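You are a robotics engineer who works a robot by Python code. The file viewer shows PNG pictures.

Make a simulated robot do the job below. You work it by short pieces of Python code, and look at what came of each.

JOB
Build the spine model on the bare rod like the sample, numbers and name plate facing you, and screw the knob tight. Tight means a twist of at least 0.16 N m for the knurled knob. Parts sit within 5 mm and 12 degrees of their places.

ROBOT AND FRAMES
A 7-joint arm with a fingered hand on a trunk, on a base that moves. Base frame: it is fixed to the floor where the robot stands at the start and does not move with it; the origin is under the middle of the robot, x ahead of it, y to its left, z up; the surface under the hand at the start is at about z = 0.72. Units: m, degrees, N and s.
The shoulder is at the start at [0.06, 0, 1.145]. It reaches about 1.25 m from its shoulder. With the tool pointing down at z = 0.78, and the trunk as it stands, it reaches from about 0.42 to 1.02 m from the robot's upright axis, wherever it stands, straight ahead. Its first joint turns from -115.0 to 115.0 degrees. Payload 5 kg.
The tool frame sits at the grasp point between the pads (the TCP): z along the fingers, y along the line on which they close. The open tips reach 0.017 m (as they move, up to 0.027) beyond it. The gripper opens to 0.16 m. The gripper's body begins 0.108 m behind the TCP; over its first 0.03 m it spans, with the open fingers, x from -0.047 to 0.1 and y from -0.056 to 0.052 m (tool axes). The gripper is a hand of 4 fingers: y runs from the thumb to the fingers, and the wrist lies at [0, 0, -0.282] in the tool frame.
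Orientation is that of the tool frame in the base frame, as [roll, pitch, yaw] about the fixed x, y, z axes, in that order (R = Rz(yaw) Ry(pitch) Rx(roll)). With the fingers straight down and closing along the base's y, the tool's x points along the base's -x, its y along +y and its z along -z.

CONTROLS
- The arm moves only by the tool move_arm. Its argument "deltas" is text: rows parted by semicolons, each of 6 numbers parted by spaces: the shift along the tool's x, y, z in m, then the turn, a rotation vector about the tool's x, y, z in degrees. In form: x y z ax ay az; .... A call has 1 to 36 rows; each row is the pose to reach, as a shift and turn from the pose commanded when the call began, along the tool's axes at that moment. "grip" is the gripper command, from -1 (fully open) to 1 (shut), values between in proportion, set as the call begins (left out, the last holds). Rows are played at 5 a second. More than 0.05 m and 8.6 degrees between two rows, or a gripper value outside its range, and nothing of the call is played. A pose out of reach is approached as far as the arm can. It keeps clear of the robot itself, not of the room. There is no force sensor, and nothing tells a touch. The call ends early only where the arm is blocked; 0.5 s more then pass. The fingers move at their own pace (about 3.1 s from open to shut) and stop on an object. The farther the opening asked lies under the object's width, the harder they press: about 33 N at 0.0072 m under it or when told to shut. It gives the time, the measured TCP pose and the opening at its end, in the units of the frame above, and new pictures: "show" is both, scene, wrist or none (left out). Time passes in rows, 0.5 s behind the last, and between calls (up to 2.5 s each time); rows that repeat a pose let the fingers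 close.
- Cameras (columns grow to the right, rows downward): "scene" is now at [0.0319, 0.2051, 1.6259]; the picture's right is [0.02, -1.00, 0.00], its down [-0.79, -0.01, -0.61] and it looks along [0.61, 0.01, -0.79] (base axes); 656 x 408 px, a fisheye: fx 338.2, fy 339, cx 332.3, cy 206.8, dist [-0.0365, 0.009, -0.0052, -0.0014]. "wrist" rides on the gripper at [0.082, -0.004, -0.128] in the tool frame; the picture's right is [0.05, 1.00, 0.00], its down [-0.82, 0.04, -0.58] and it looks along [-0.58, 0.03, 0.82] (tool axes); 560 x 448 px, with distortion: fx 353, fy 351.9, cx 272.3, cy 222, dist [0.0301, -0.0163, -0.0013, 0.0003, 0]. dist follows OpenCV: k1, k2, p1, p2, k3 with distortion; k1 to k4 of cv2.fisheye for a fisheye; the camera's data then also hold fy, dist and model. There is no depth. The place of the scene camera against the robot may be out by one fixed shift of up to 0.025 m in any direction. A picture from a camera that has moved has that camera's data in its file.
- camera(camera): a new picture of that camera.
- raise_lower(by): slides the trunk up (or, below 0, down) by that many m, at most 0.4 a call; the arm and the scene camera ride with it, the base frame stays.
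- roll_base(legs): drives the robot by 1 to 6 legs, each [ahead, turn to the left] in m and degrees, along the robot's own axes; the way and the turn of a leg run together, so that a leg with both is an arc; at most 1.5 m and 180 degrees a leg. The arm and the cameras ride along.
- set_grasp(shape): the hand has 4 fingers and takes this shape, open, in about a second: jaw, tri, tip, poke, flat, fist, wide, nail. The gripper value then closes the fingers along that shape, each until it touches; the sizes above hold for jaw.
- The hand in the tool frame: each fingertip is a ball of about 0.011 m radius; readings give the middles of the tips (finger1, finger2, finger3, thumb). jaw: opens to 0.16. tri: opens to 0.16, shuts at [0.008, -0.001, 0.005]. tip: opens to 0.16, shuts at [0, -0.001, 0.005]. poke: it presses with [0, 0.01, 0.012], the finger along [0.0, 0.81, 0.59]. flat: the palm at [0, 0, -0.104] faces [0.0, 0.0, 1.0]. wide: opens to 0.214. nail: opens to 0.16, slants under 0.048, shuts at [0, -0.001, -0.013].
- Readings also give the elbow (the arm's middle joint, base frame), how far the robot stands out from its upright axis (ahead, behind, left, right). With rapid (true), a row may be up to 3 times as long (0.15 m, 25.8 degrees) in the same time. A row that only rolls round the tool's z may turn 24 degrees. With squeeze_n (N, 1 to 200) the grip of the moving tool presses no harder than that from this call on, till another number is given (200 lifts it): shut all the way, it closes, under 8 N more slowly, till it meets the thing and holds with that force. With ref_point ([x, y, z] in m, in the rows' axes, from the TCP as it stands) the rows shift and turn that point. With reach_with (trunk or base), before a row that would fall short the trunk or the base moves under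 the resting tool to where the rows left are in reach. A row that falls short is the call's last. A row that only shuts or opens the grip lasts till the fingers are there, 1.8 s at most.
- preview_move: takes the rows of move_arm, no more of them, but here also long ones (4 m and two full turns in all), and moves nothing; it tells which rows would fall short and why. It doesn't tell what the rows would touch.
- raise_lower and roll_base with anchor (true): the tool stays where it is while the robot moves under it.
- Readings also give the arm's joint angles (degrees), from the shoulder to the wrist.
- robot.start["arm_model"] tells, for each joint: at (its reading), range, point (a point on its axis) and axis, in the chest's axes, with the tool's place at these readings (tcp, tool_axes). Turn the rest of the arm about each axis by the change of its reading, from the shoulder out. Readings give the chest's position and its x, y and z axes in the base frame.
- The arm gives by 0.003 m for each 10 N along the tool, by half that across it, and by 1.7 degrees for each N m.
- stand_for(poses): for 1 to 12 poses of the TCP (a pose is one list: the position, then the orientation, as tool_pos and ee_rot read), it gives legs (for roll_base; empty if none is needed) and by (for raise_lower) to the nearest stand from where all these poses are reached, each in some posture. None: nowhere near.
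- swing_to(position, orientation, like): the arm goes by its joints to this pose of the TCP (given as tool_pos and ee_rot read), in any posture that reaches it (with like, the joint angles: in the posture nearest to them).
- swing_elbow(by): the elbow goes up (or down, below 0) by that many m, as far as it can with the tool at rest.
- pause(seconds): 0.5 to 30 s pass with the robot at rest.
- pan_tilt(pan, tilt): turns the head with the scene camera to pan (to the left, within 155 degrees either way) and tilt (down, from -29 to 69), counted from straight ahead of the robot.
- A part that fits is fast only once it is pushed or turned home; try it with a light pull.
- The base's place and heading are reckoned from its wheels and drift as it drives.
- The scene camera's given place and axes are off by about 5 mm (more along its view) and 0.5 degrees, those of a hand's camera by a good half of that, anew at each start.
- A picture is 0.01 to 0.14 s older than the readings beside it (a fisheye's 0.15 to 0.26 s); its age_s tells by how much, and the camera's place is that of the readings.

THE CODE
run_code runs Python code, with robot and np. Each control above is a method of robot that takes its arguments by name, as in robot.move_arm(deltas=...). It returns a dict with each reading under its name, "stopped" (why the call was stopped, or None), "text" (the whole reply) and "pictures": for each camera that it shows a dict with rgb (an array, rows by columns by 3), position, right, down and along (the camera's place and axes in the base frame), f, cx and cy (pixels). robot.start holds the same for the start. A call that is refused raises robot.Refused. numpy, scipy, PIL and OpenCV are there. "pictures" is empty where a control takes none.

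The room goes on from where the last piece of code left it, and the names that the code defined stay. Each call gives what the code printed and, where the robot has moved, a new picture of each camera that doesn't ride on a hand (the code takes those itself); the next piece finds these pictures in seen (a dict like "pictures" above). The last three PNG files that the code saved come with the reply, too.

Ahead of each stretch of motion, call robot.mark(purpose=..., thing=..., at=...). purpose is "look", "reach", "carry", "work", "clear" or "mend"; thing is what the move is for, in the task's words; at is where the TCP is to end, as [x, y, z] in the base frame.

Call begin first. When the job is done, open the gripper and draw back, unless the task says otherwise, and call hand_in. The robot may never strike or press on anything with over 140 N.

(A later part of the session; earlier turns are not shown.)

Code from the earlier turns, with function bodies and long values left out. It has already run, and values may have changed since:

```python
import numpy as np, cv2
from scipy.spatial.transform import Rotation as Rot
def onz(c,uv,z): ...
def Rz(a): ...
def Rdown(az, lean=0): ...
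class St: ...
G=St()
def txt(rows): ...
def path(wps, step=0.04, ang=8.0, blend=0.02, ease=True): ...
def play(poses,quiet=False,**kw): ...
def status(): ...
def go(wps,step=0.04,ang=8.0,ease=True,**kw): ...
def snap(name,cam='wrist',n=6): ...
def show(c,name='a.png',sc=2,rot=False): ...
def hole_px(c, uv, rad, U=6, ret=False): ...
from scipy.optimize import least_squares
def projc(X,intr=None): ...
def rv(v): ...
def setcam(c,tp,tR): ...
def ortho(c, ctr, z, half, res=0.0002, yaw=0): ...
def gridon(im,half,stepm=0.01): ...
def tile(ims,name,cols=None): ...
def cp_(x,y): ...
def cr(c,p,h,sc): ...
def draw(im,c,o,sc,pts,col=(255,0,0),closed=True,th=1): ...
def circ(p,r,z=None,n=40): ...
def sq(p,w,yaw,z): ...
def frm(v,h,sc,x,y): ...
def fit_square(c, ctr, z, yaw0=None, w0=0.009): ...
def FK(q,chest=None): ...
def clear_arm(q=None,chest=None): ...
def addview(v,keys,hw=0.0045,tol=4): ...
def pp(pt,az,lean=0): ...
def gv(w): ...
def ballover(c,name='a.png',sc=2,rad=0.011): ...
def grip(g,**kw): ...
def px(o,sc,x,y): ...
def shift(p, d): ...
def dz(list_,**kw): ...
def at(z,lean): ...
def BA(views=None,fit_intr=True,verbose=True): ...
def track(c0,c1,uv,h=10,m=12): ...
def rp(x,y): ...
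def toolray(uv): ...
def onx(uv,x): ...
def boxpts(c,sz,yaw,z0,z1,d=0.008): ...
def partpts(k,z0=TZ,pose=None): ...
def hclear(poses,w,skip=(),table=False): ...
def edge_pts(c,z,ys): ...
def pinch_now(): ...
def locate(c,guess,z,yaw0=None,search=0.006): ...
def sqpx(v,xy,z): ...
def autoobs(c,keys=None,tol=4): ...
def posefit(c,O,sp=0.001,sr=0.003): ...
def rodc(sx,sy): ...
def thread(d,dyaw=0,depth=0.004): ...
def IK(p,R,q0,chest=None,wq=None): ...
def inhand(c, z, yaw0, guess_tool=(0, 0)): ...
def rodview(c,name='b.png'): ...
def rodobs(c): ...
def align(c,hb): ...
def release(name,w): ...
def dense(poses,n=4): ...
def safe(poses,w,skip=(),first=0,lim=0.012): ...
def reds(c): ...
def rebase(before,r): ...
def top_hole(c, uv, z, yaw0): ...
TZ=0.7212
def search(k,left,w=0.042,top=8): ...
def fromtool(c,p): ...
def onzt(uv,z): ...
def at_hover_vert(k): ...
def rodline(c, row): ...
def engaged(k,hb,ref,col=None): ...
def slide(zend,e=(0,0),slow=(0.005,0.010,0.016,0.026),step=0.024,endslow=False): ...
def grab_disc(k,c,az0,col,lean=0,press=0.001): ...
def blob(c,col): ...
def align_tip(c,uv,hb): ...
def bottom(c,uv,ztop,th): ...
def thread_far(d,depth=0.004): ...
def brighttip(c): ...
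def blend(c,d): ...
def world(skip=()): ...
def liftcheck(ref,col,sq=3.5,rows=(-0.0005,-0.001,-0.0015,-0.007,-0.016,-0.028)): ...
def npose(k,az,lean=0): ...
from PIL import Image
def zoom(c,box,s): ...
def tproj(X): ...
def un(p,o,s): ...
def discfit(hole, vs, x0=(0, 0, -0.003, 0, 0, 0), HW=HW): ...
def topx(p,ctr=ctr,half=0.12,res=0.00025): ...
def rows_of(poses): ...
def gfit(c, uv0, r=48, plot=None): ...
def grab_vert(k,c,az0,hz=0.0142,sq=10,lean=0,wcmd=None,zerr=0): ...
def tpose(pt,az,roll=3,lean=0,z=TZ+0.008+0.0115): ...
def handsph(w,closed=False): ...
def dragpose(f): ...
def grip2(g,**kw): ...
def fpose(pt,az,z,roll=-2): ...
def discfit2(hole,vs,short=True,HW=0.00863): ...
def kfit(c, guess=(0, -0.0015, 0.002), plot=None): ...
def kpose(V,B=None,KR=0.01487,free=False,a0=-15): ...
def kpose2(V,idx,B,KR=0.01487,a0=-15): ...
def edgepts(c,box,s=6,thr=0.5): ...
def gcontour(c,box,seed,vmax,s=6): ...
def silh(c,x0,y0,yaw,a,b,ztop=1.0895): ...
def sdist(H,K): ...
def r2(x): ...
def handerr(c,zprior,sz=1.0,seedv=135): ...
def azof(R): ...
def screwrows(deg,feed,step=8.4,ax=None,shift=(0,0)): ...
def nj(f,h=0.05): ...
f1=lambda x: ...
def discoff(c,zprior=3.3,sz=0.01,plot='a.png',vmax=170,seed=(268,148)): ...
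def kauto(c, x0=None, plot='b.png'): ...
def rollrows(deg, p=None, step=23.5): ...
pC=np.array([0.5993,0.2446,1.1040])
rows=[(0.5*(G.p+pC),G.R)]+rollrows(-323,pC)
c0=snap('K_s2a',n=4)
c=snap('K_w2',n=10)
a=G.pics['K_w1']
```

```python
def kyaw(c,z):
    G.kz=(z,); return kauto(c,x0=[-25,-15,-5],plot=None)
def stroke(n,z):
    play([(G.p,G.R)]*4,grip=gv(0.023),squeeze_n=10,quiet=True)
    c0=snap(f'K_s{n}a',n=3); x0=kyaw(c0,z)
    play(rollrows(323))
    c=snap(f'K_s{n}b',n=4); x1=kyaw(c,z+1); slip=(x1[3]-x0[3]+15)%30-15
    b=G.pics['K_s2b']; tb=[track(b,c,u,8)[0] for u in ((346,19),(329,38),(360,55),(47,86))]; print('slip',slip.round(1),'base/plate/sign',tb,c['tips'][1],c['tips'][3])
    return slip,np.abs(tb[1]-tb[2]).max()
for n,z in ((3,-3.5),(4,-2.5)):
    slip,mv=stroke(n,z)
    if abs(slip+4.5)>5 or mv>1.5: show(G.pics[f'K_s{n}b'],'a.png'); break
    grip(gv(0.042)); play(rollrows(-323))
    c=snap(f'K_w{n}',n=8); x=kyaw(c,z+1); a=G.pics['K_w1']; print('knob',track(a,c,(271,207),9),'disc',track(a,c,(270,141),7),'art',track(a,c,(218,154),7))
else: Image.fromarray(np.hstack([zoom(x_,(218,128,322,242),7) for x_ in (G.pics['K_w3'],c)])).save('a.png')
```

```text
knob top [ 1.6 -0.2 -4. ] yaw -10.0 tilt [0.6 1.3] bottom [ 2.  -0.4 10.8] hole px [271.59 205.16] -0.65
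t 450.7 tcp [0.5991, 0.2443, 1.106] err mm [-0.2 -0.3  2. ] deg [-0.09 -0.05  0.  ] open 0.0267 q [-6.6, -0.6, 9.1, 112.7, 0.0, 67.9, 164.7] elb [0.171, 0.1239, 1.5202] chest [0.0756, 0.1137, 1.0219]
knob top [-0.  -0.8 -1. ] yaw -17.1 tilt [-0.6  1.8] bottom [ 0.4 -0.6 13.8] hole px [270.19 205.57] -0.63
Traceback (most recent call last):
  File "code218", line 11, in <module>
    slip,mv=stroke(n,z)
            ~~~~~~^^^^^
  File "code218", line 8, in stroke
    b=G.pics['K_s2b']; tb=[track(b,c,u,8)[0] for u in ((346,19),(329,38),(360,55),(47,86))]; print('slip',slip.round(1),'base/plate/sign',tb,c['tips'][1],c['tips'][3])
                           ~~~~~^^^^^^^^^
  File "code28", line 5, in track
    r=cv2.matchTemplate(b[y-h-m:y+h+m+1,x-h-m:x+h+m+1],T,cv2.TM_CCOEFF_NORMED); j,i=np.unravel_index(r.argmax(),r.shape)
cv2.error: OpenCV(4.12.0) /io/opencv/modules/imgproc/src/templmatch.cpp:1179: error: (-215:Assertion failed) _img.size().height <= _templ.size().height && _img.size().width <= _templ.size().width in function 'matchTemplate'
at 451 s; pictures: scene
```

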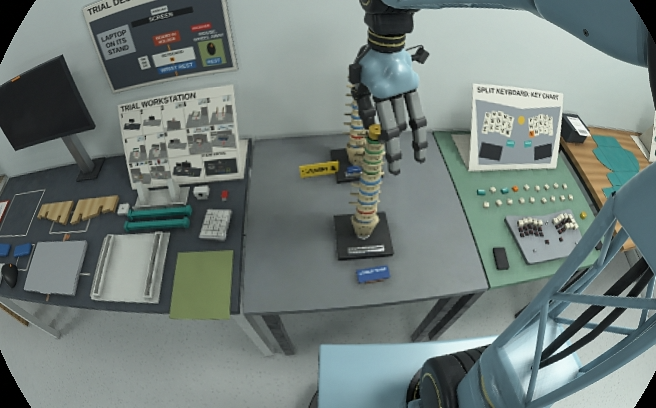

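```python
def basecheck(c):
    b=G.pics['K_s2b']; tb=[track(b,c,u,8,8)[0] for u in ((346,19),(329,38),(360,55),(47,86))]; print('base corner, holder, plate, sign',tb); return np.abs(tb[1]-tb[2]).max()
def stroke(n,z):
    play([(G.p,G.R)]*4,grip=gv(0.023),squeeze_n=10,quiet=True)
    c0=snap(f'K_s{n}a',n=3); x0=kyaw(c0,z)
    play(rollrows(323))
    c=snap(f'K_s{n}b',n=4); x1=kyaw(c,z+1); slip=(x1[3]-x0[3]+15)%30-15; print('slip',slip.round(1),c['tips'][1],c['tips'][3])
    return slip,basecheck(c)
def back(n,z):
    grip(gv(0.042)); play(rollrows(-323))
    c=snap(f'K_w{n}',n=8); x=kyaw(c,z); a=G.pics['K_w1']; print('knob',track(a,c,(271,207),9),'disc',track(a,c,(270,141),7),'art',track(a,c,(218,154),7)); return c
assert basecheck(G.pics['K_s3b'])<1.5
c=back(3,-2.5)
slip,mv=stroke(4,-2.5)
if abs(slip+5)<5 and mv<1.5:
    c=back(4,-1.5); Image.fromarray(np.hstack([zoom(x_,(218,128,322,242),7) for x_ in (G.pics['K_w3'],c)])).save('a.png')
else: show(G.pics['K_s4b'],'a.png')
```

```text
base corner, holder, plate, sign [array([-0.01,  1.41]), array([0.09, 1.19]), array([-0.03,  1.28]), array([ 0.06, -0.41])]
t 452.3 open 0.0429 [-0.0001, 0.0315, 0.006] [-0.0001, -0.0325, 0.0037] None
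t 456.7 tcp [0.6004, 0.2439, 1.1062] err mm [ 1.1 -0.7  2.2] deg [ 0.3  -0.03  0.2 ] open 0.0429 q [-8.6, -0.4, 7.0, 112.4, 0.3, 68.0, -158.7] elb [0.1743, 0.1245, 1.5202] chest [0.0757, 0.1138, 1.0219]
knob top [ 1.5  0.5 -3.3] yaw -22.5 tilt [1.2 1.4] bottom [ 1.9  0.2 11.5] hole px [272.9 204.5] -0.62
knob (array([ 1.67, -2.74]), 0.964) disc (array([ 1.11, -0.64]), 0.98) art (array([ 1.17, -0.91]), 0.968)
knob top [ 1.7 -0.1 -3.4] yaw -23.2 tilt [1.1 1.4] bottom [ 2.1 -0.4 11.4] hole px [271.44 204.24] -0.63
t 463.1 tcp [0.5998, 0.2439, 1.1056] err mm [ 0.5 -0.7  1.6] deg [-0.19  0.12 -0.3 ] open 0.0263 q [-6.9, -0.5, 8.7, 112.6, 0.0, 68.0, 164.9] elb [0.1728, 0.123, 1.5206] chest [0.0757, 0.1136, 1.0219]
knob top [-0.3 -0.5 -0.4] yaw -1.1 tilt [1.1 2.4] bottom [ 0.3 -0.7 14.4] hole px [270.79 205.29] -0.65
slip -7.9 [0.0003, 0.0219, 0.0056] [-0.0005, -0.024, 0.0036]
base corner, holder, plate, sign [array([-0.09,  0.99]), array([-0.14,  0.84]), array([-0.22,  0.75]), array([0.19, 0.71])]
t 464.8 open 0.0421 [-0.0003, 0.0324, 0.006] [0.0001, -0.034, 0.0039] None
t 469.3 tcp [0.5996, 0.2454, 1.1058] err mm [0.3 0.8 1.8] deg [0.12 0.19 0.1 ] open 0.0419 q [-8.8, -0.5, 6.7, 112.5, 0.3, 67.9, -158.7] elb [0.1746, 0.1226, 1.5214] chest [0.0757, 0.1138, 1.0219]
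knob top [ 1.7 -0.2 -2.4] yaw -8.9 tilt [0.7 1.5] bottom [ 2.1 -0.4 12.4] hole px [271.78 203.08] -0.63
knob (array([ 0.6 , -4.13]), 0.975) disc (array([ 0.55, -0.98]), 0.989) art (array([ 0.09, -1.01]), 0.979)
at 469 s; pictures: scene, a.png
```

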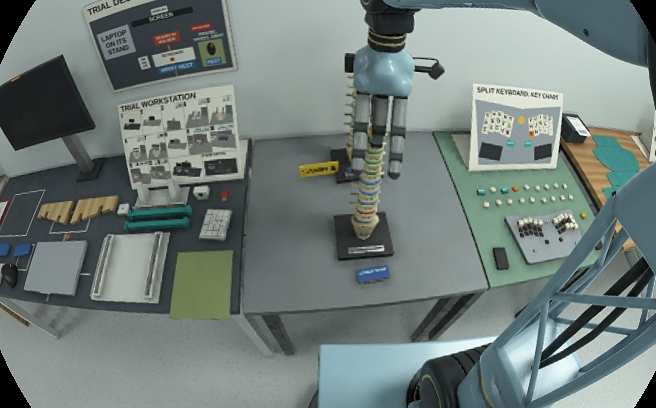

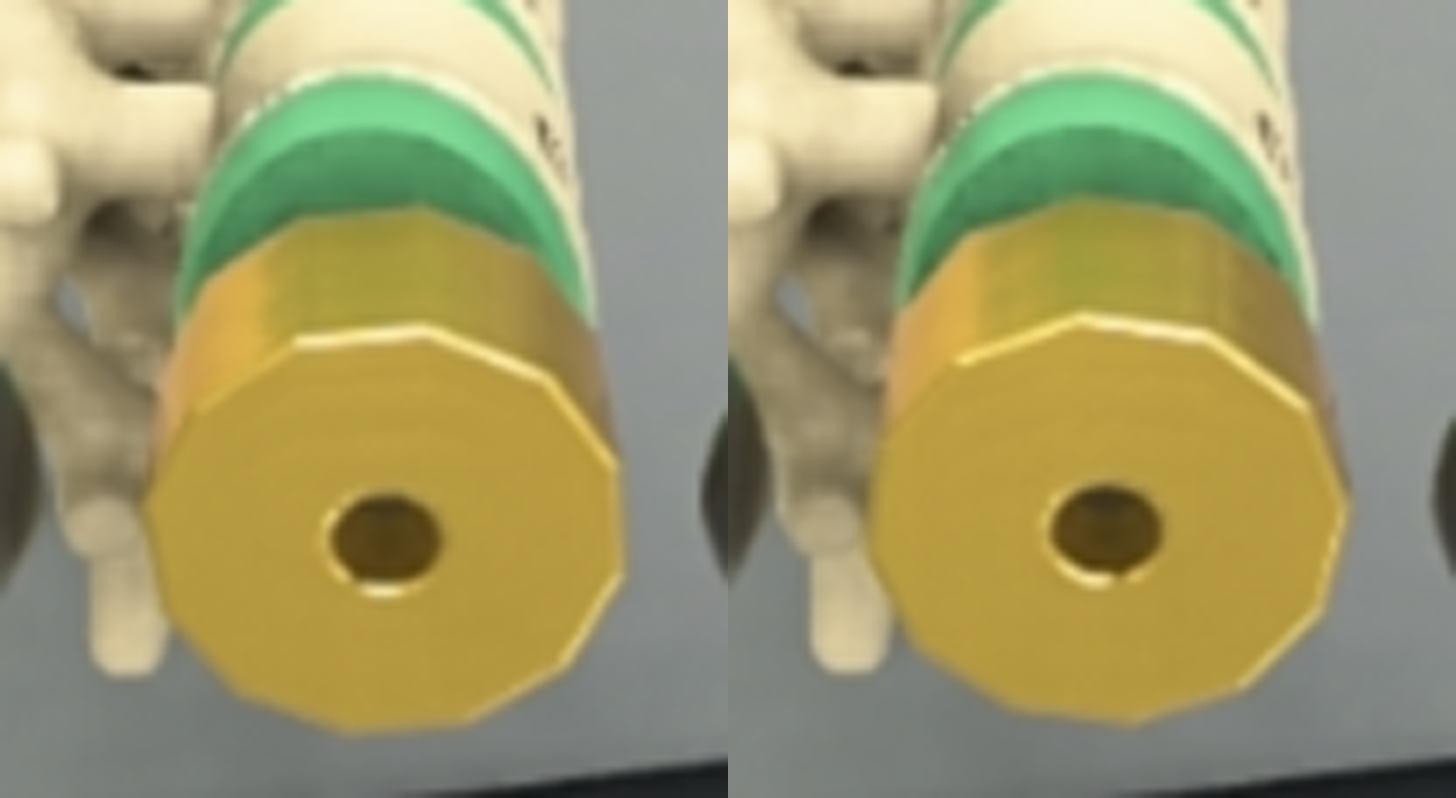

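```python
def stroke(n,z,sq=6,deg=323):
    play([(G.p,G.R)]*5,grip=gv(0.023),squeeze_n=sq,quiet=True)
    c0=snap(f'K_s{n}a',n=3); x0=kyaw(c0,z)
    play(rollrows(deg))
    c=snap(f'K_s{n}b',n=4); x1=kyaw(c,z+1); slip=(x1[3]-x0[3]+15)%30-15; print('slip',slip.round(1),c['tips'][1],c['tips'][3])
    return slip,basecheck(c)
for n,z in ((5,-2.0),(6,-1.2)):
    slip,mv=stroke(n,z)
    if not(abs(slip+7)<6 and mv<1.5): show(G.pics[f'K_s{n}b'],'a.png'); break
    c=back(n,z+0.8)
else: Image.fromarray(np.hstack([zoom(x_,(218,128,322,242),7) for x_ in (G.pics['K_w5'],c)])).save('a.png')
```

```text
knob top [ 1.7 -0.3 -2.7] yaw -9.1 tilt [0.8 1.5] bottom [ 2.1 -0.5 12.1] hole px [271.48 203.42] -0.64
t 475.6 tcp [0.5993, 0.2449, 1.1056] err mm [0.  0.3 1.6] deg [0.17 0.1  0.  ] open 0.0257 q [-6.9, -0.5, 8.7, 112.6, 0.3, 68.0, 164.5] elb [0.1746, 0.1244, 1.5178] chest [0.0756, 0.1138, 1.0218]
knob top [ 1.1 -0.4 -1.6] yaw -21.2 tilt [-0.   1.7] bottom [ 1.6 -0.4 13.2] hole px [271.16 203.35] -0.62
slip -12.1 [-0.0005, 0.0215, 0.0054] [0.0003, -0.0243, 0.0042]
base corner, holder, plate, sign [array([ 0.58, -0.04]), array([0.36, 0.01]), array([0.3, 0.2]), array([ 0.16, -1.39])]
t 477.3 open 0.041 [-0.0002, 0.0307, 0.0067] [-0.0003, -0.0331, 0.0037] None
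t 481.8 tcp [0.5991, 0.2452, 1.1059] err mm [-0.2  0.6  1.9] deg [0.22 0.18 0.  ] open 0.041 q [-8.5, -0.5, 7.0, 112.5, 0.3, 68.1, -158.6] elb [0.1734, 0.1221, 1.5193] chest [0.0756, 0.1138, 1.0219]
knob top [ 1.3 -0.8 -1.2] yaw -0.6 tilt [-0.1  1.1] bottom [ 1.6 -0.8 13.6] hole px [270.56 202.3 ] -0.6
knob (array([-0.63, -5.  ]), 0.984) disc (array([-1.25, -0.59]), 0.977) art (array([-0.93, -0.57]), 0.981)
knob top [ 1.1 -0.4 -1.3] yaw -0.6 tilt [-0.6  1.2] bottom [ 1.4 -0.3 13.5] hole px [271.06 202.87] -0.62
t 488.1 tcp [0.5995, 0.245, 1.1057] err mm [0.2 0.4 1.7] deg [-0.05  0.09  0.1 ] open 0.0243 q [-6.9, -0.5, 8.7, 112.5, 0.1, 68.0, 164.5] elb [0.1717, 0.1241, 1.5214] chest [0.0757, 0.1137, 1.0219]
knob top [ 0.  -0.1  0.7] yaw -0.6 tilt [0.4 2.5] bottom [ 0.7 -0.2 15.5] hole px [271.69 203.26] -0.62
slip -0.0 [0.0004, 0.0232, 0.0065] [-0.0006, -0.0257, 0.0033]
base corner, holder, plate, sign [array([0.51, 0.76]), array([0.18, 0.62]), array([-0.02,  0.78]), array([ 0.09, -1.19])]
at 488 s; pictures: scene, a.png
```

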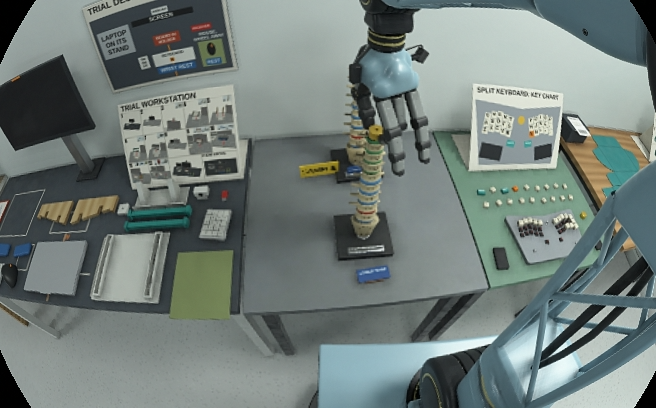

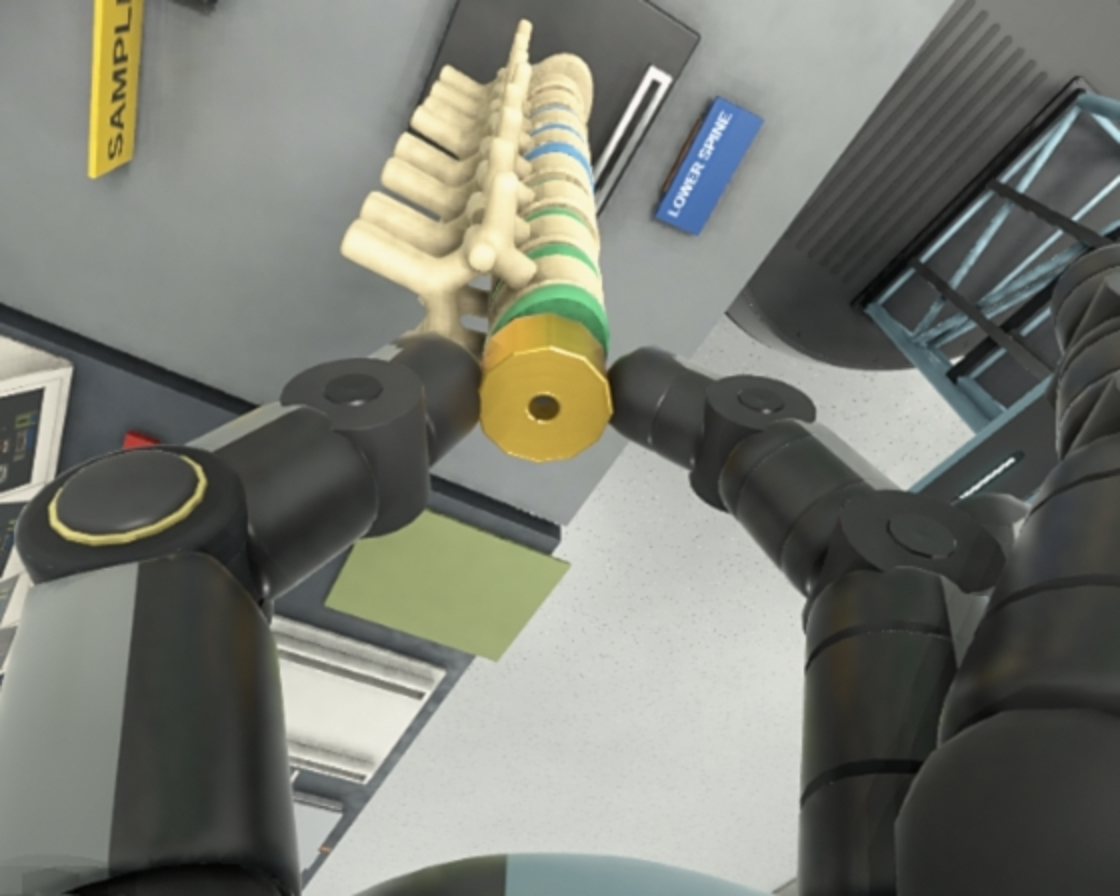

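```python
a=G.pics['K_s2b']
for n in (3,4,5,6):
    b=G.pics[f'K_s{n}b']; print(n,'knob',track(a,b,(271,207),12)[0],'disc',track(a,b,(280,146),6)[0],'art',track(a,b,(239,128),7)[0],b['tips'][0])
Image.fromarray(np.hstack([zoom(G.pics[k],(218,128,322,242),7) for k in ('K_s5b','K_s6b')])).save('a.png')
```

```text
3 knob [-0.33 -1.23] disc [-0.7   0.11] art [-0.02 -0.07] [0.03, 0.0937, 0.0049]
4 knob [-0.01 -1.61] disc [0.81 0.84] art [0.24 0.85] [0.0299, 0.0953, 0.0041]
5 knob [ 0.33 -3.65] disc [ 0.74 -0.08] art [ 0.66 -0.26] [0.0306, 0.1068, -0.0012]
6 knob [ 0.89 -3.6 ] disc [0.65 0.08] art [ 1.29 -0.05] [0.0301, 0.1086, -0.0021]
at 488 s; pictures: a.png
```

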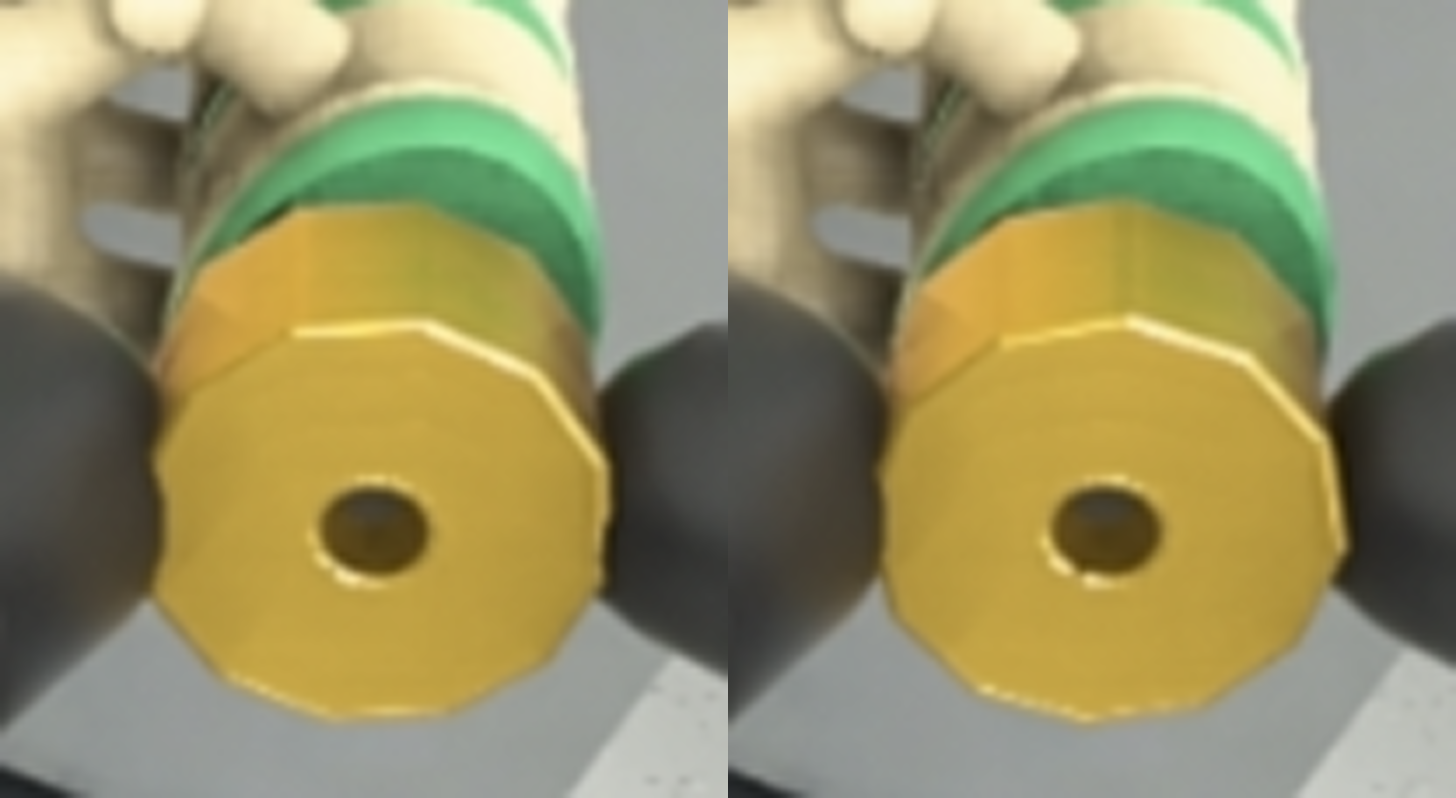

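```python
def rotfit(a,b,pts,h=9):
    # turn of the hand between two pictures, from far features (degrees about the vertical, + = counter-clockwise)
    U=np.array(pts,float); T=[track(a,b,u,h,8) for u in pts]; ok=np.array([t[1]>0.9 for t in T]); D=np.array([t[0] for t in T])
    setcam(a,a['cp'],a['cR']); A=onz(a,U,TZ)[ok]; B=onz(a,U+D,TZ)[ok]; A=A[:,0]+1j*A[:,1]; B=B[:,0]+1j*B[:,1]
    k=((B-B.mean())*np.conj(A-A.mean())).sum(); return round(-np.degrees(np.angle(k)),3),int(ok.sum())
a=snap('K_ld',n=6); print(G.last['ee_rot'])
grip(gv(0.042)); b=snap('K_ul',n=6); print(G.last['ee_rot'], rotfit(a,b,[(47,86),(360,55),(346,112),(282,281),(248,328),(164,302),(36,184),(62,60)]))
print(kyaw(b,-1.0))
play(rollrows(-117))
c=snap('K_t0',n=8); x=kyaw(c,-1.0); show(c,'a.png')
Image.fromarray(np.hstack([zoom(x_,(218,128,322,242),7) for x_ in (G.pics['K_200d'],c)])).save('b.png')
```

```text
[179.9, 0.0, -58.9]
t 489.8 open 0.0405 [0.0003, 0.0318, 0.0067] [0.0, -0.0335, 0.0052] None
[-180.0, -0.1, -58.9] (np.float64(0.065), 8)
knob top [ 1.1  0.1 -1.4] yaw 2.4 tilt [0.4 1.5] bottom [ 1.5 -0.  13.4] hole px [271.94 203.05] -0.62
[ 1.1341  0.0629 -1.3516  2.432   0.3817  1.5156]
t 491.8 tcp [0.599, 0.2442, 1.1062] err mm [-0.3 -0.4  2.2] deg [-0.28 -0.06  0.  ] open 0.0405 q [-7.6, -0.5, 8.2, 112.5, -0.2, 68.0, 47.9] elb [0.1717, 0.1241, 1.5214] chest [0.0757, 0.1137, 1.0219]
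knob top [-0.2 -1.2 -0.2] yaw -29.4 tilt [1.2 3.7] bottom [ 0.8 -1.5 14.5] hole px [268.69 206.04] -0.84
at 492 s; pictures: scene, a.png, b.png
```

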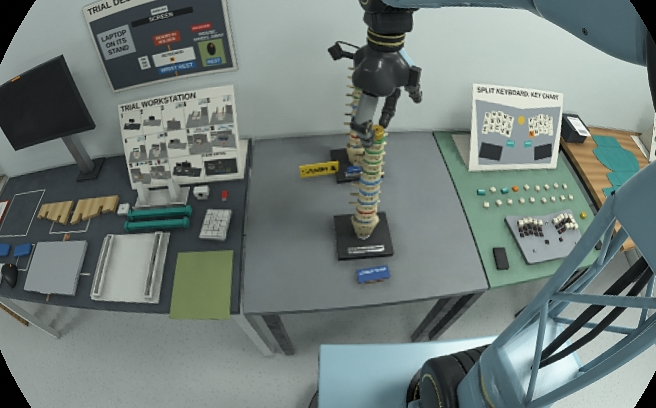

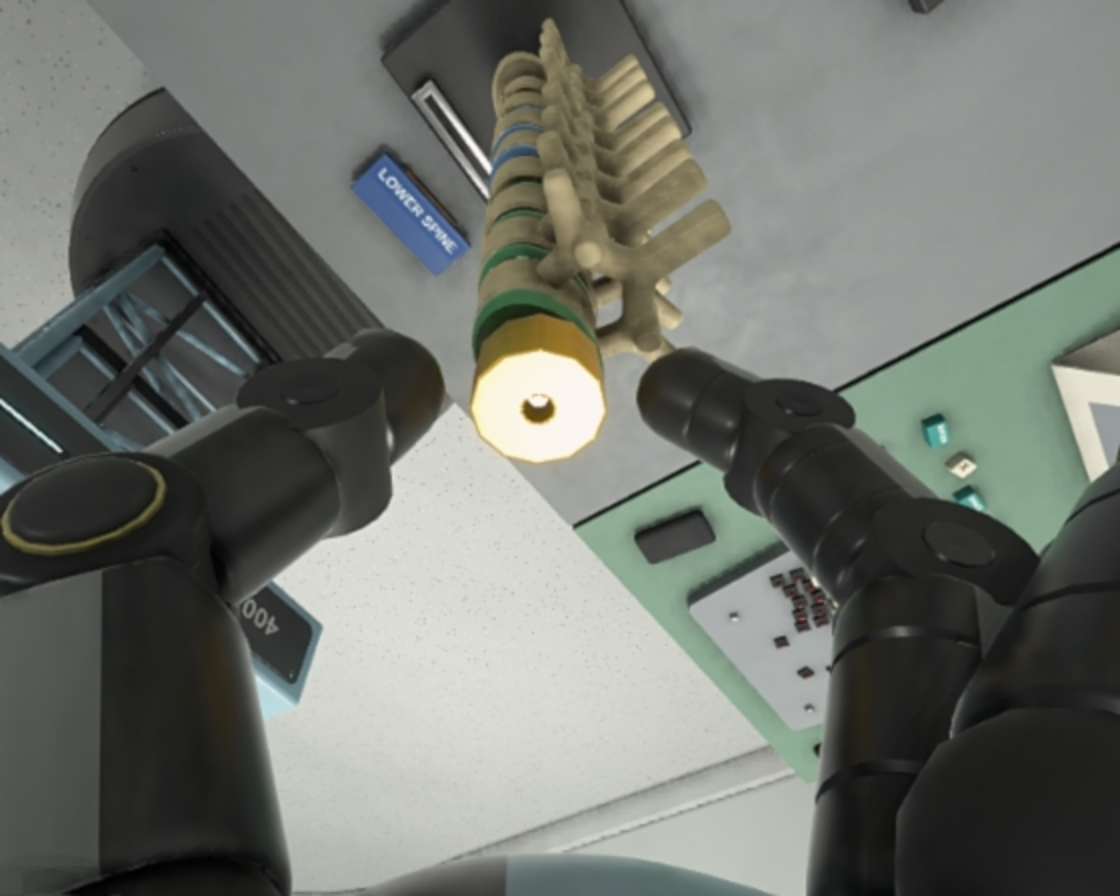

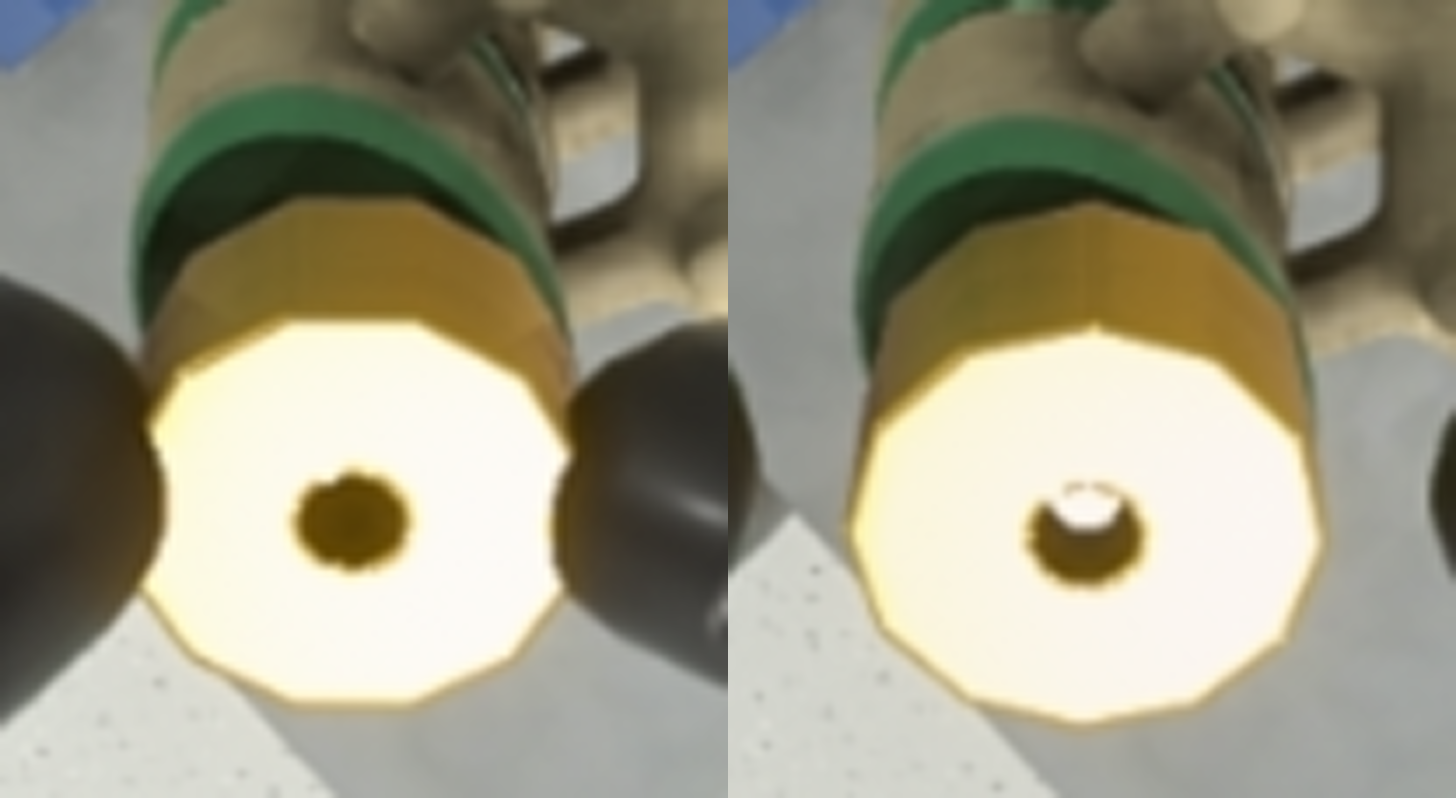

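```python
play([(G.p,G.R)]*4,grip=gv(0.023),squeeze_n=10,quiet=True)
c0=snap('K_s7a',n=3); x0=kyaw(c0,-1.0); print(c0['tips'])
play(rollrows(117))
c=snap('K_s7b',n=6); x1=kyaw(c,-0.7); print('slip',((x1[3]-x0[3]+15)%30-15).round(1),c['tips']); basecheck(c)
a=G.pics['K_s2b']; print('knob',track(a,c,(271,207),12)[0],'disc',track(a,c,(280,146),6)[0],'art',track(a,c,(239,128),7)[0])
Image.fromarray(np.hstack([zoom(G.pics[k],(218,128,322,242),7) for k in ('K_ul','K_s7b')])).save('a.png')
```

```text
knob top [-0.2 -1.  -0.4] yaw 0.6 tilt [0.3 3.5] bottom [ 0.7 -1.1 14.4] hole px [269.4  206.33] -0.85
[[0.0291, 0.1066, -0.0009], [0.0001, 0.0228, 0.0058], [-0.0304, 0.1034, -0.0001], [-0.0004, -0.0246, 0.0035]]
t 496.0 tcp [0.6004, 0.2443, 1.1058] err mm [ 1.1 -0.3  1.8] deg [-0.21 -0.24  0.1 ] open 0.0252 q [-6.9, -0.6, 8.8, 112.6, -0.2, 67.8, 164.7] elb [0.1714, 0.1262, 1.5213] chest [0.0756, 0.1136, 1.0219]
knob top [-0.9 -0.3  1.1] yaw -22.5 tilt [-0.6  1.8] bottom [-0.5 -0.2 15.9] hole px [270.87 204.65] -0.61
slip 7.0 [[0.0307, 0.0953, 0.0039], [-0.0001, 0.023, 0.0065], [-0.03, 0.0949, 0.0055], [-0.0004, -0.0246, 0.0035]]
base corner, holder, plate, sign [array([0.24, 3.77]), array([0.1, 3.6]), array([-0.2 ,  3.54]), array([1.26, 1.22])]
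knob [ 0.33 -2.24] disc [0.35 1.93] art [0.86 1.8 ]
at 496 s; pictures: scene, a.png
```

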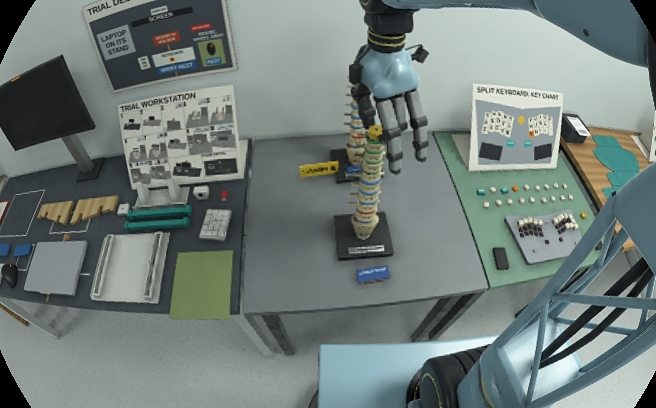

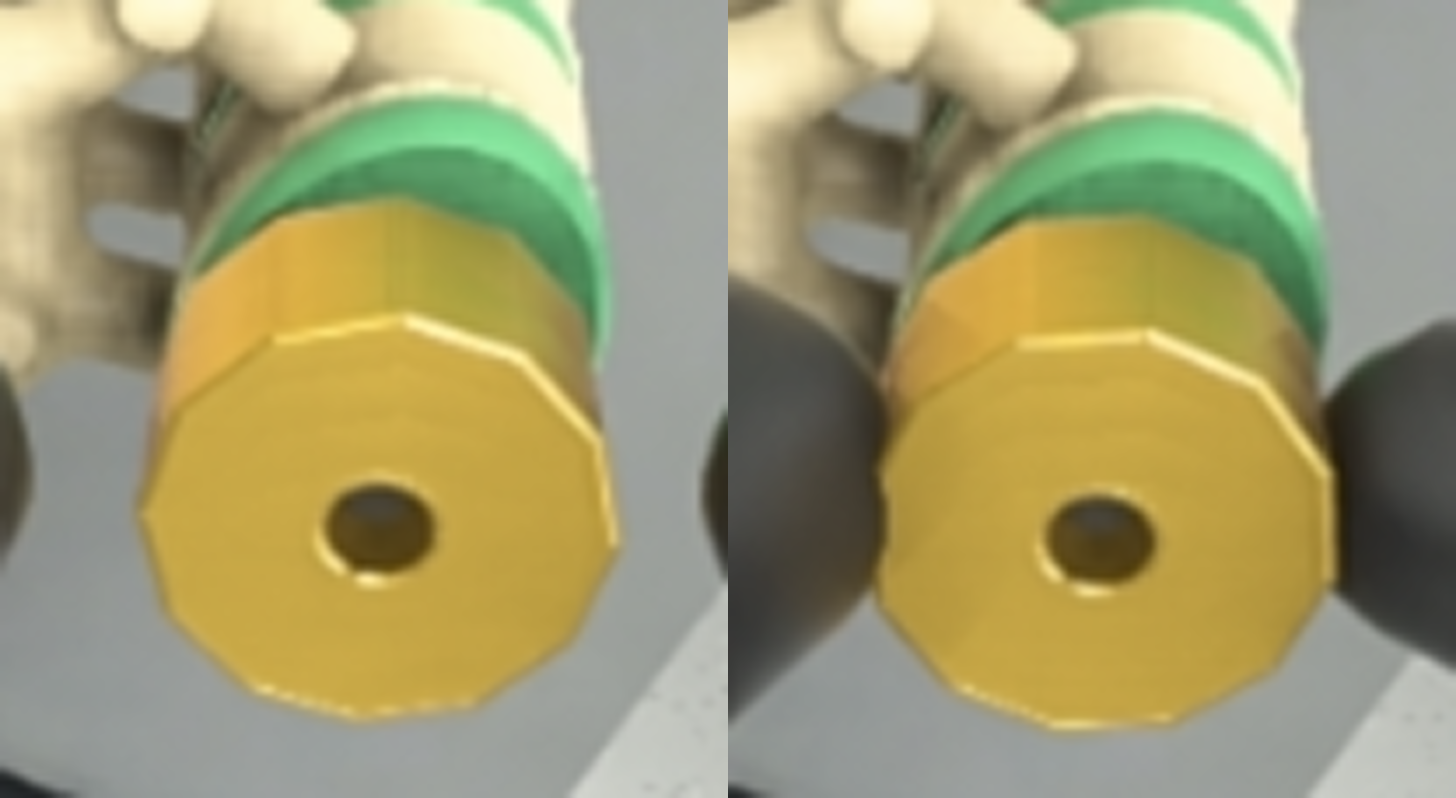

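```python
grip(gv(0.042)); b=snap('K_ul2',n=4); xb=kyaw(b,-1.0)
play(rollrows(-82))
c=snap('K_t1',n=6); x0=kyaw(c,-1.0); G.t1=c; az0=azof(G.R)
play([(G.p,G.R)]*4,grip=gv(0.021),squeeze_n=16,quiet=True)
c=snap('K_t1g',n=4); x=kyaw(c,-1.0); print('after pinch',((x[3]-x0[3]+15)%30-15).round(1),c['tips'][1],c['tips'][3],G.last['opening'])
def worldyaw(c,x): return azof(c['cR'])-x[3]
def holderyaw(c):
    setcam(c,c['cp'],c['cR']); return c
last=worldyaw(c,x); tot=0
for i in range(2):
    play([(G.p,Rz(-a_)@G.R) for a_ in (6,12)])
    c=snap(f'K_t1_{i}',n=3); x=kyaw(c,-1.0); w=worldyaw(c,x); dw=(w-last+21)%30-21; tot+=dw; last=w; print('knob turned',round(dw,1),'total',round(tot,1),c['tips'][1],c['tips'][3])
tile([ortho(setcam(k,k['cp'],k['cR']) or k,(0.56,0.24),0.742,0.12,0.0004) for k in (G.t1,c)],'a.png'); show(c,'b.png')
```

```text
t 497.7 open 0.0407 [0.0002, 0.0303, 0.0066] [0.0005, -0.0338, 0.0042] None
knob top [-1.3 -0.4  0.9] yaw -22.1 tilt [-0.6  1.8] bottom [-0.9 -0.3 15.7] hole px [270.56 205.69] -0.62
t 499.3 tcp [0.5991, 0.245, 1.1067] err mm [-0.2  0.4  2.7] deg [-0.13  0.05  0.2 ] open 0.0407 q [-7.4, -0.5, 8.4, 112.5, -0.1, 68.1, 82.5] elb [0.1741, 0.1239, 1.5204] chest [0.0755, 0.1138, 1.0219]
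knob top [ 1.  -0.5 -1.9] yaw -0.6 tilt [0.2 3.7] bottom [ 1.9 -0.5 12.9] hole px [271.28 203.26] -0.86
knob top [ 0.8 -0.5 -2.3] yaw -0.6 tilt [0.4 3.7] bottom [ 1.7 -0.6 12.5] hole px [270.87 204.39] -0.84
after pinch -0.0 [0.0001, 0.0216, 0.006] [-0.0003, -0.024, 0.0038] 0.0247
t 502.6 tcp [0.5984, 0.2448, 1.1059] err mm [-0.9  0.2  1.9] deg [0.18 0.14 0.1 ] open 0.0241 q [-7.2, -0.5, 8.3, 112.5, 0.3, 68.0, 94.3] elb [0.1741, 0.1239, 1.5204] chest [0.0757, 0.1137, 1.0219]
knob top [ 0.4 -0.1 -2.3] yaw -10.9 tilt [0.9 3.9] bottom [ 1.4 -0.3 12.5] hole px [271.63 204.84] -0.8
knob turned -1.7 total -1.7 [0.0001, 0.0216, 0.006] [-0.0001, -0.024, 0.0029]
t 503.3 tcp [0.5994, 0.2445, 1.1052] err mm [ 0.1 -0.1  1.2] deg [-0.  -0.1  0.3] open 0.0244 q [-7.2, -0.6, 8.4, 112.6, 0.1, 67.9, 106.4] elb [0.1732, 0.1259, 1.5208] chest [0.0757, 0.1138, 1.0218]
knob top [ 0.9  0.1 -2.2] yaw 14.0 tilt [1.2 3.3] bottom [ 1.8 -0.2 12.6] hole px [271.7  203.76] -0.81
knob turned -6.9 total -8.6 [0.0001, 0.0216, 0.006] [0.0007, -0.0243, 0.0039]
at 503 s; pictures: scene, a.png, b.png
```

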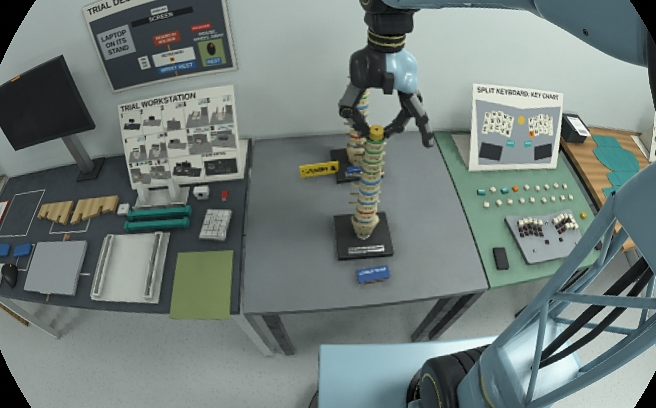

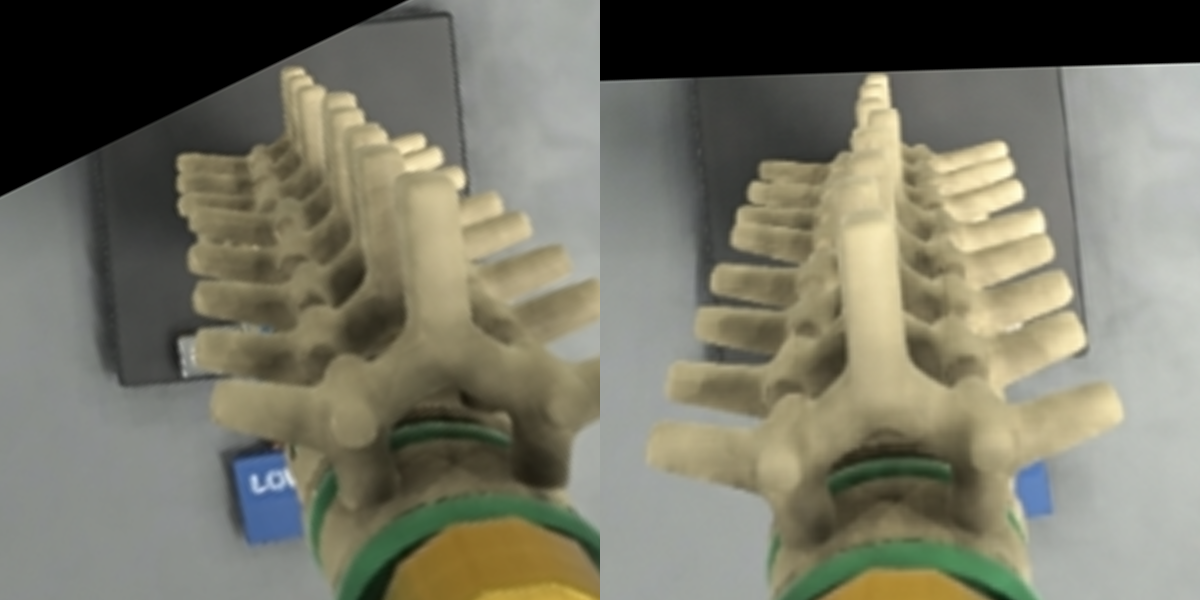

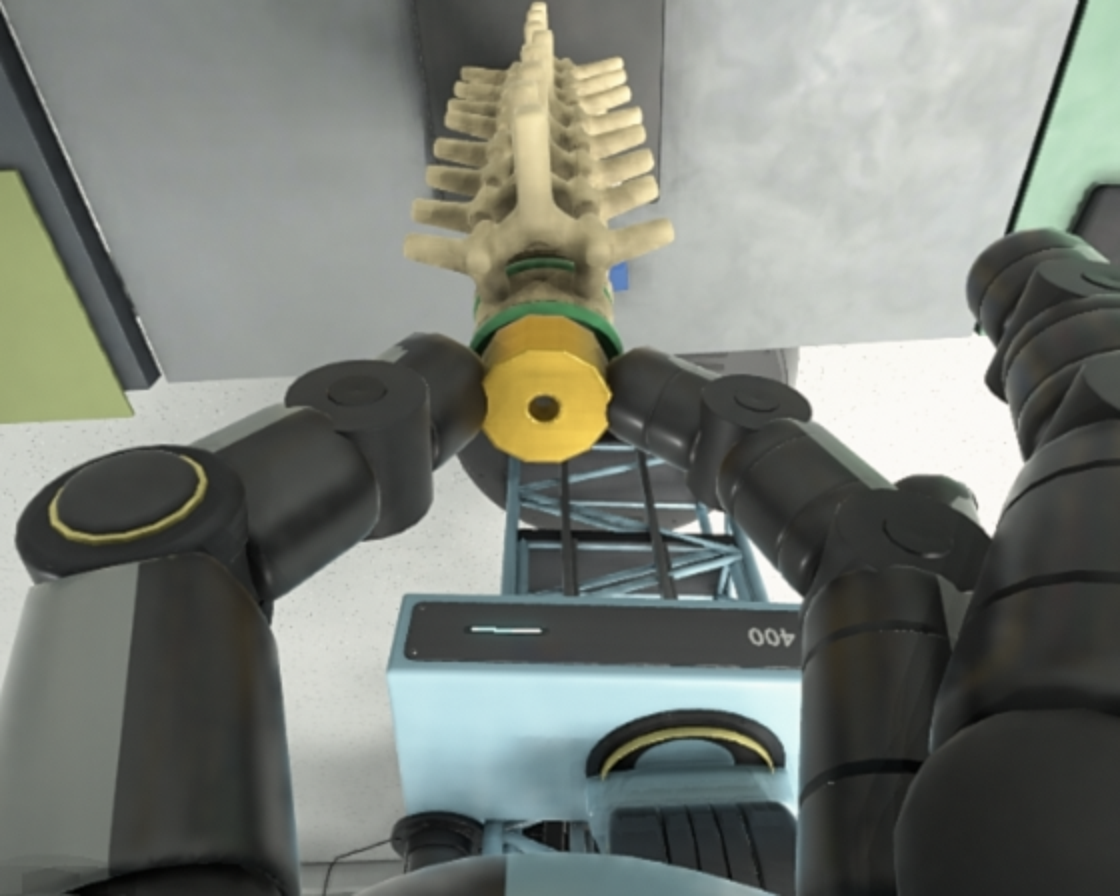

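```python
def tighten(n,tag):
    global last,tot
    for i in range(n):
        play([(G.p,Rz(-a_)@G.R) for a_ in (6,12)])
        c=snap(f'{tag}_{i}',n=3); x=kyaw(c,-1.5); w=worldyaw(c,x); dw=(w-last+21)%30-21; tot+=dw; last=w; print('knob turned',round(dw,1),'total',round(tot,1),c['tips'][1],c['tips'][3])
        if dw>-2: break
    return c
c=tighten(3,'K_t2')
tile([ortho(setcam(k,k['cp'],k['cR']) or k,(0.56,0.24),0.742,0.12,0.0004) for k in (G.t1,c)],'a.png')
```

```text
t 504.1 tcp [0.6022, 0.2441, 1.1065] err mm [ 2.9 -0.5  2.5] deg [-0.16 -0.27 -0.  ] open 0.0245 q [-7.2, -0.5, 8.5, 112.5, -0.2, 67.7, 118.8] elb [0.172, 0.1256, 1.5219] chest [0.0761, 0.1137, 1.0219]
knob top [-1.7  0.3 -1.7] yaw -0.6 tilt [0.6 2.8] bottom [-0.9  0.2 13. ] hole px [271.92 208.44] -0.81
knob turned 2.6 total -6.0 [0.0001, 0.0216, 0.006] [0.0007, -0.0243, 0.0039]
at 504 s; pictures: scene, a.png
```

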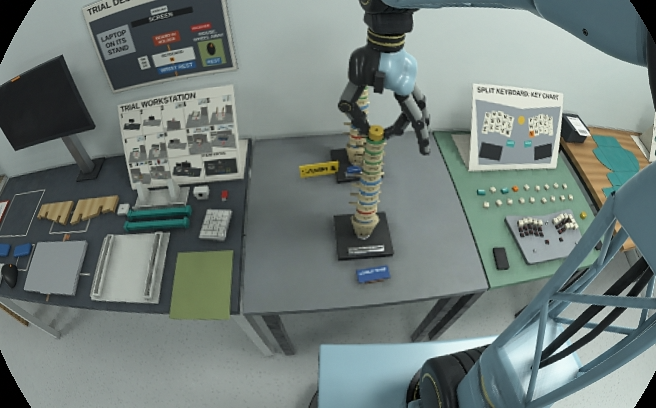

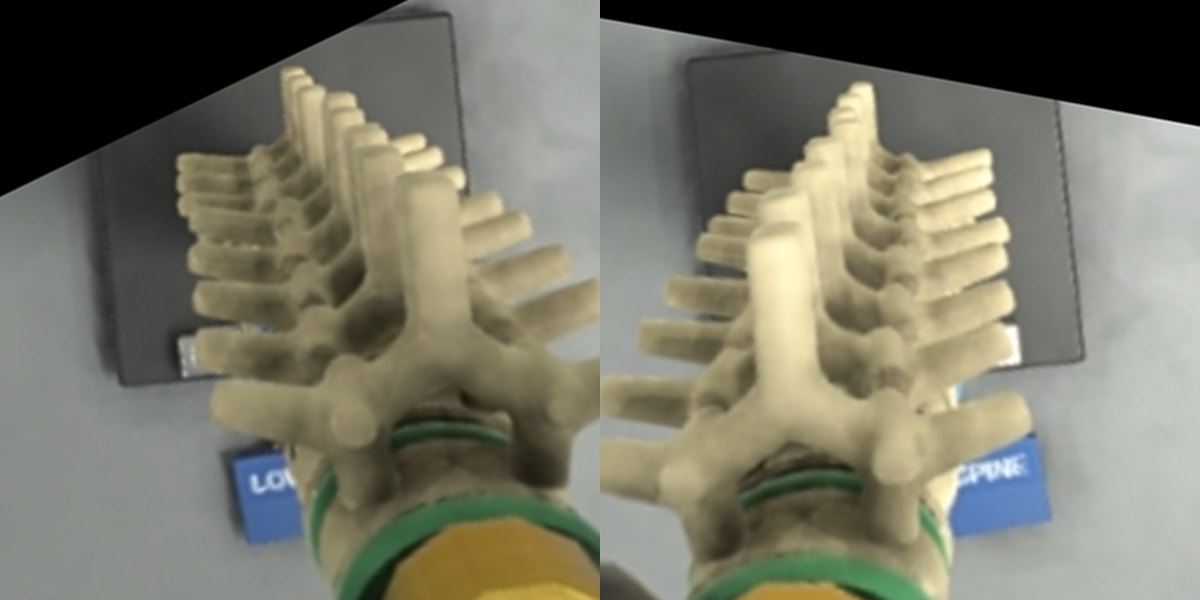

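```python
def rotfit(a,b):
    g=cv2.cvtColor(a['rgb'],cv2.COLOR_RGB2GRAY); m=np.zeros_like(g); m[15:215,15:175]=255; m[15:170,350:470]=255; m[300:400,200:370]=255
    P0=cv2.goodFeaturesToTrack(g,120,0.01,8,mask=m); P1,st,er=cv2.calcOpticalFlowPyrLK(g,cv2.cvtColor(b['rgb'],cv2.COLOR_RGB2GRAY),P0,None,winSize=(17,17),maxLevel=2)
    A=toolray(P0[st[:,0]==1,0]); B=toolray(P1[st[:,0]==1,0]); A/=np.linalg.norm(A,axis=1)[:,None]; B/=np.linalg.norm(B,axis=1)[:,None]
    dist=0.5/np.abs(A[:,2])
    def f(x): 
        X=Rot.from_rotvec(x[:3]).inv().apply(G.tm+A*dist[:,None]-x[3:])-G.tm; return np.r_[((X/np.linalg.norm(X,axis=1)[:,None]-B)*353).ravel(),x[3:]/0.002]
    s=least_squares(f,np.zeros(6),loss='cauchy',f_scale=0.15,x_scale=0.001); return np.degrees(s.x[:3]).round(3),(s.x[3:]*1e3).round(1),len(A)
a=snap('K_ld2',n=6); print(rotfit(G.pics['K_t2_0'],a),kyaw(a,-1.5)[3])
grip(gv(0.042)); b=snap('K_ul3',n=6); status(); print('hand turned (tool axes, + z = clockwise)',rotfit(a,b)); kyaw(b,-1.5)
Image.fromarray(np.hstack([zoom(k,(218,128,322,242),7) for k in (a,b)])).save('a.png')
```

```text
knob top [-1.7  0.3 -1.7] yaw -0.6 tilt [0.6 2.7] bottom [-0.9  0.2 13. ] hole px [271.92 208.44] -0.81
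(array([ 0.   , -0.001, -0.001]), array([ 0., -0.,  0.]), 42) -0.5736460538401249
t 505.8 open 0.0423 [0.0004, 0.0314, 0.006] [-0.0007, -0.034, 0.0039] None
t 505.8 tcp [0.5996, 0.2447, 1.1069] err mm [0.3 0.1 2.9] deg [-0.14 -0.17 -0.2 ] open 0.0423 q [-7.2, -0.6, 8.6, 112.6, -0.1, 67.9, 119.0] elb [0.1704, 0.1263, 1.5217] chest [0.0756, 0.1138, 1.0219]
hand turned (tool axes, + z = clockwise) (array([ 0.128, -0.147,  0.118]), array([-2.5, -0. ,  0.2]), 40)
knob top [ 1.2  0.1 -1.7] yaw -0.6 tilt [0.  2.8] bottom [ 1.9  0.1 13.1] hole px [272.11 202.84] -0.72
at 506 s; pictures: scene, a.png
```

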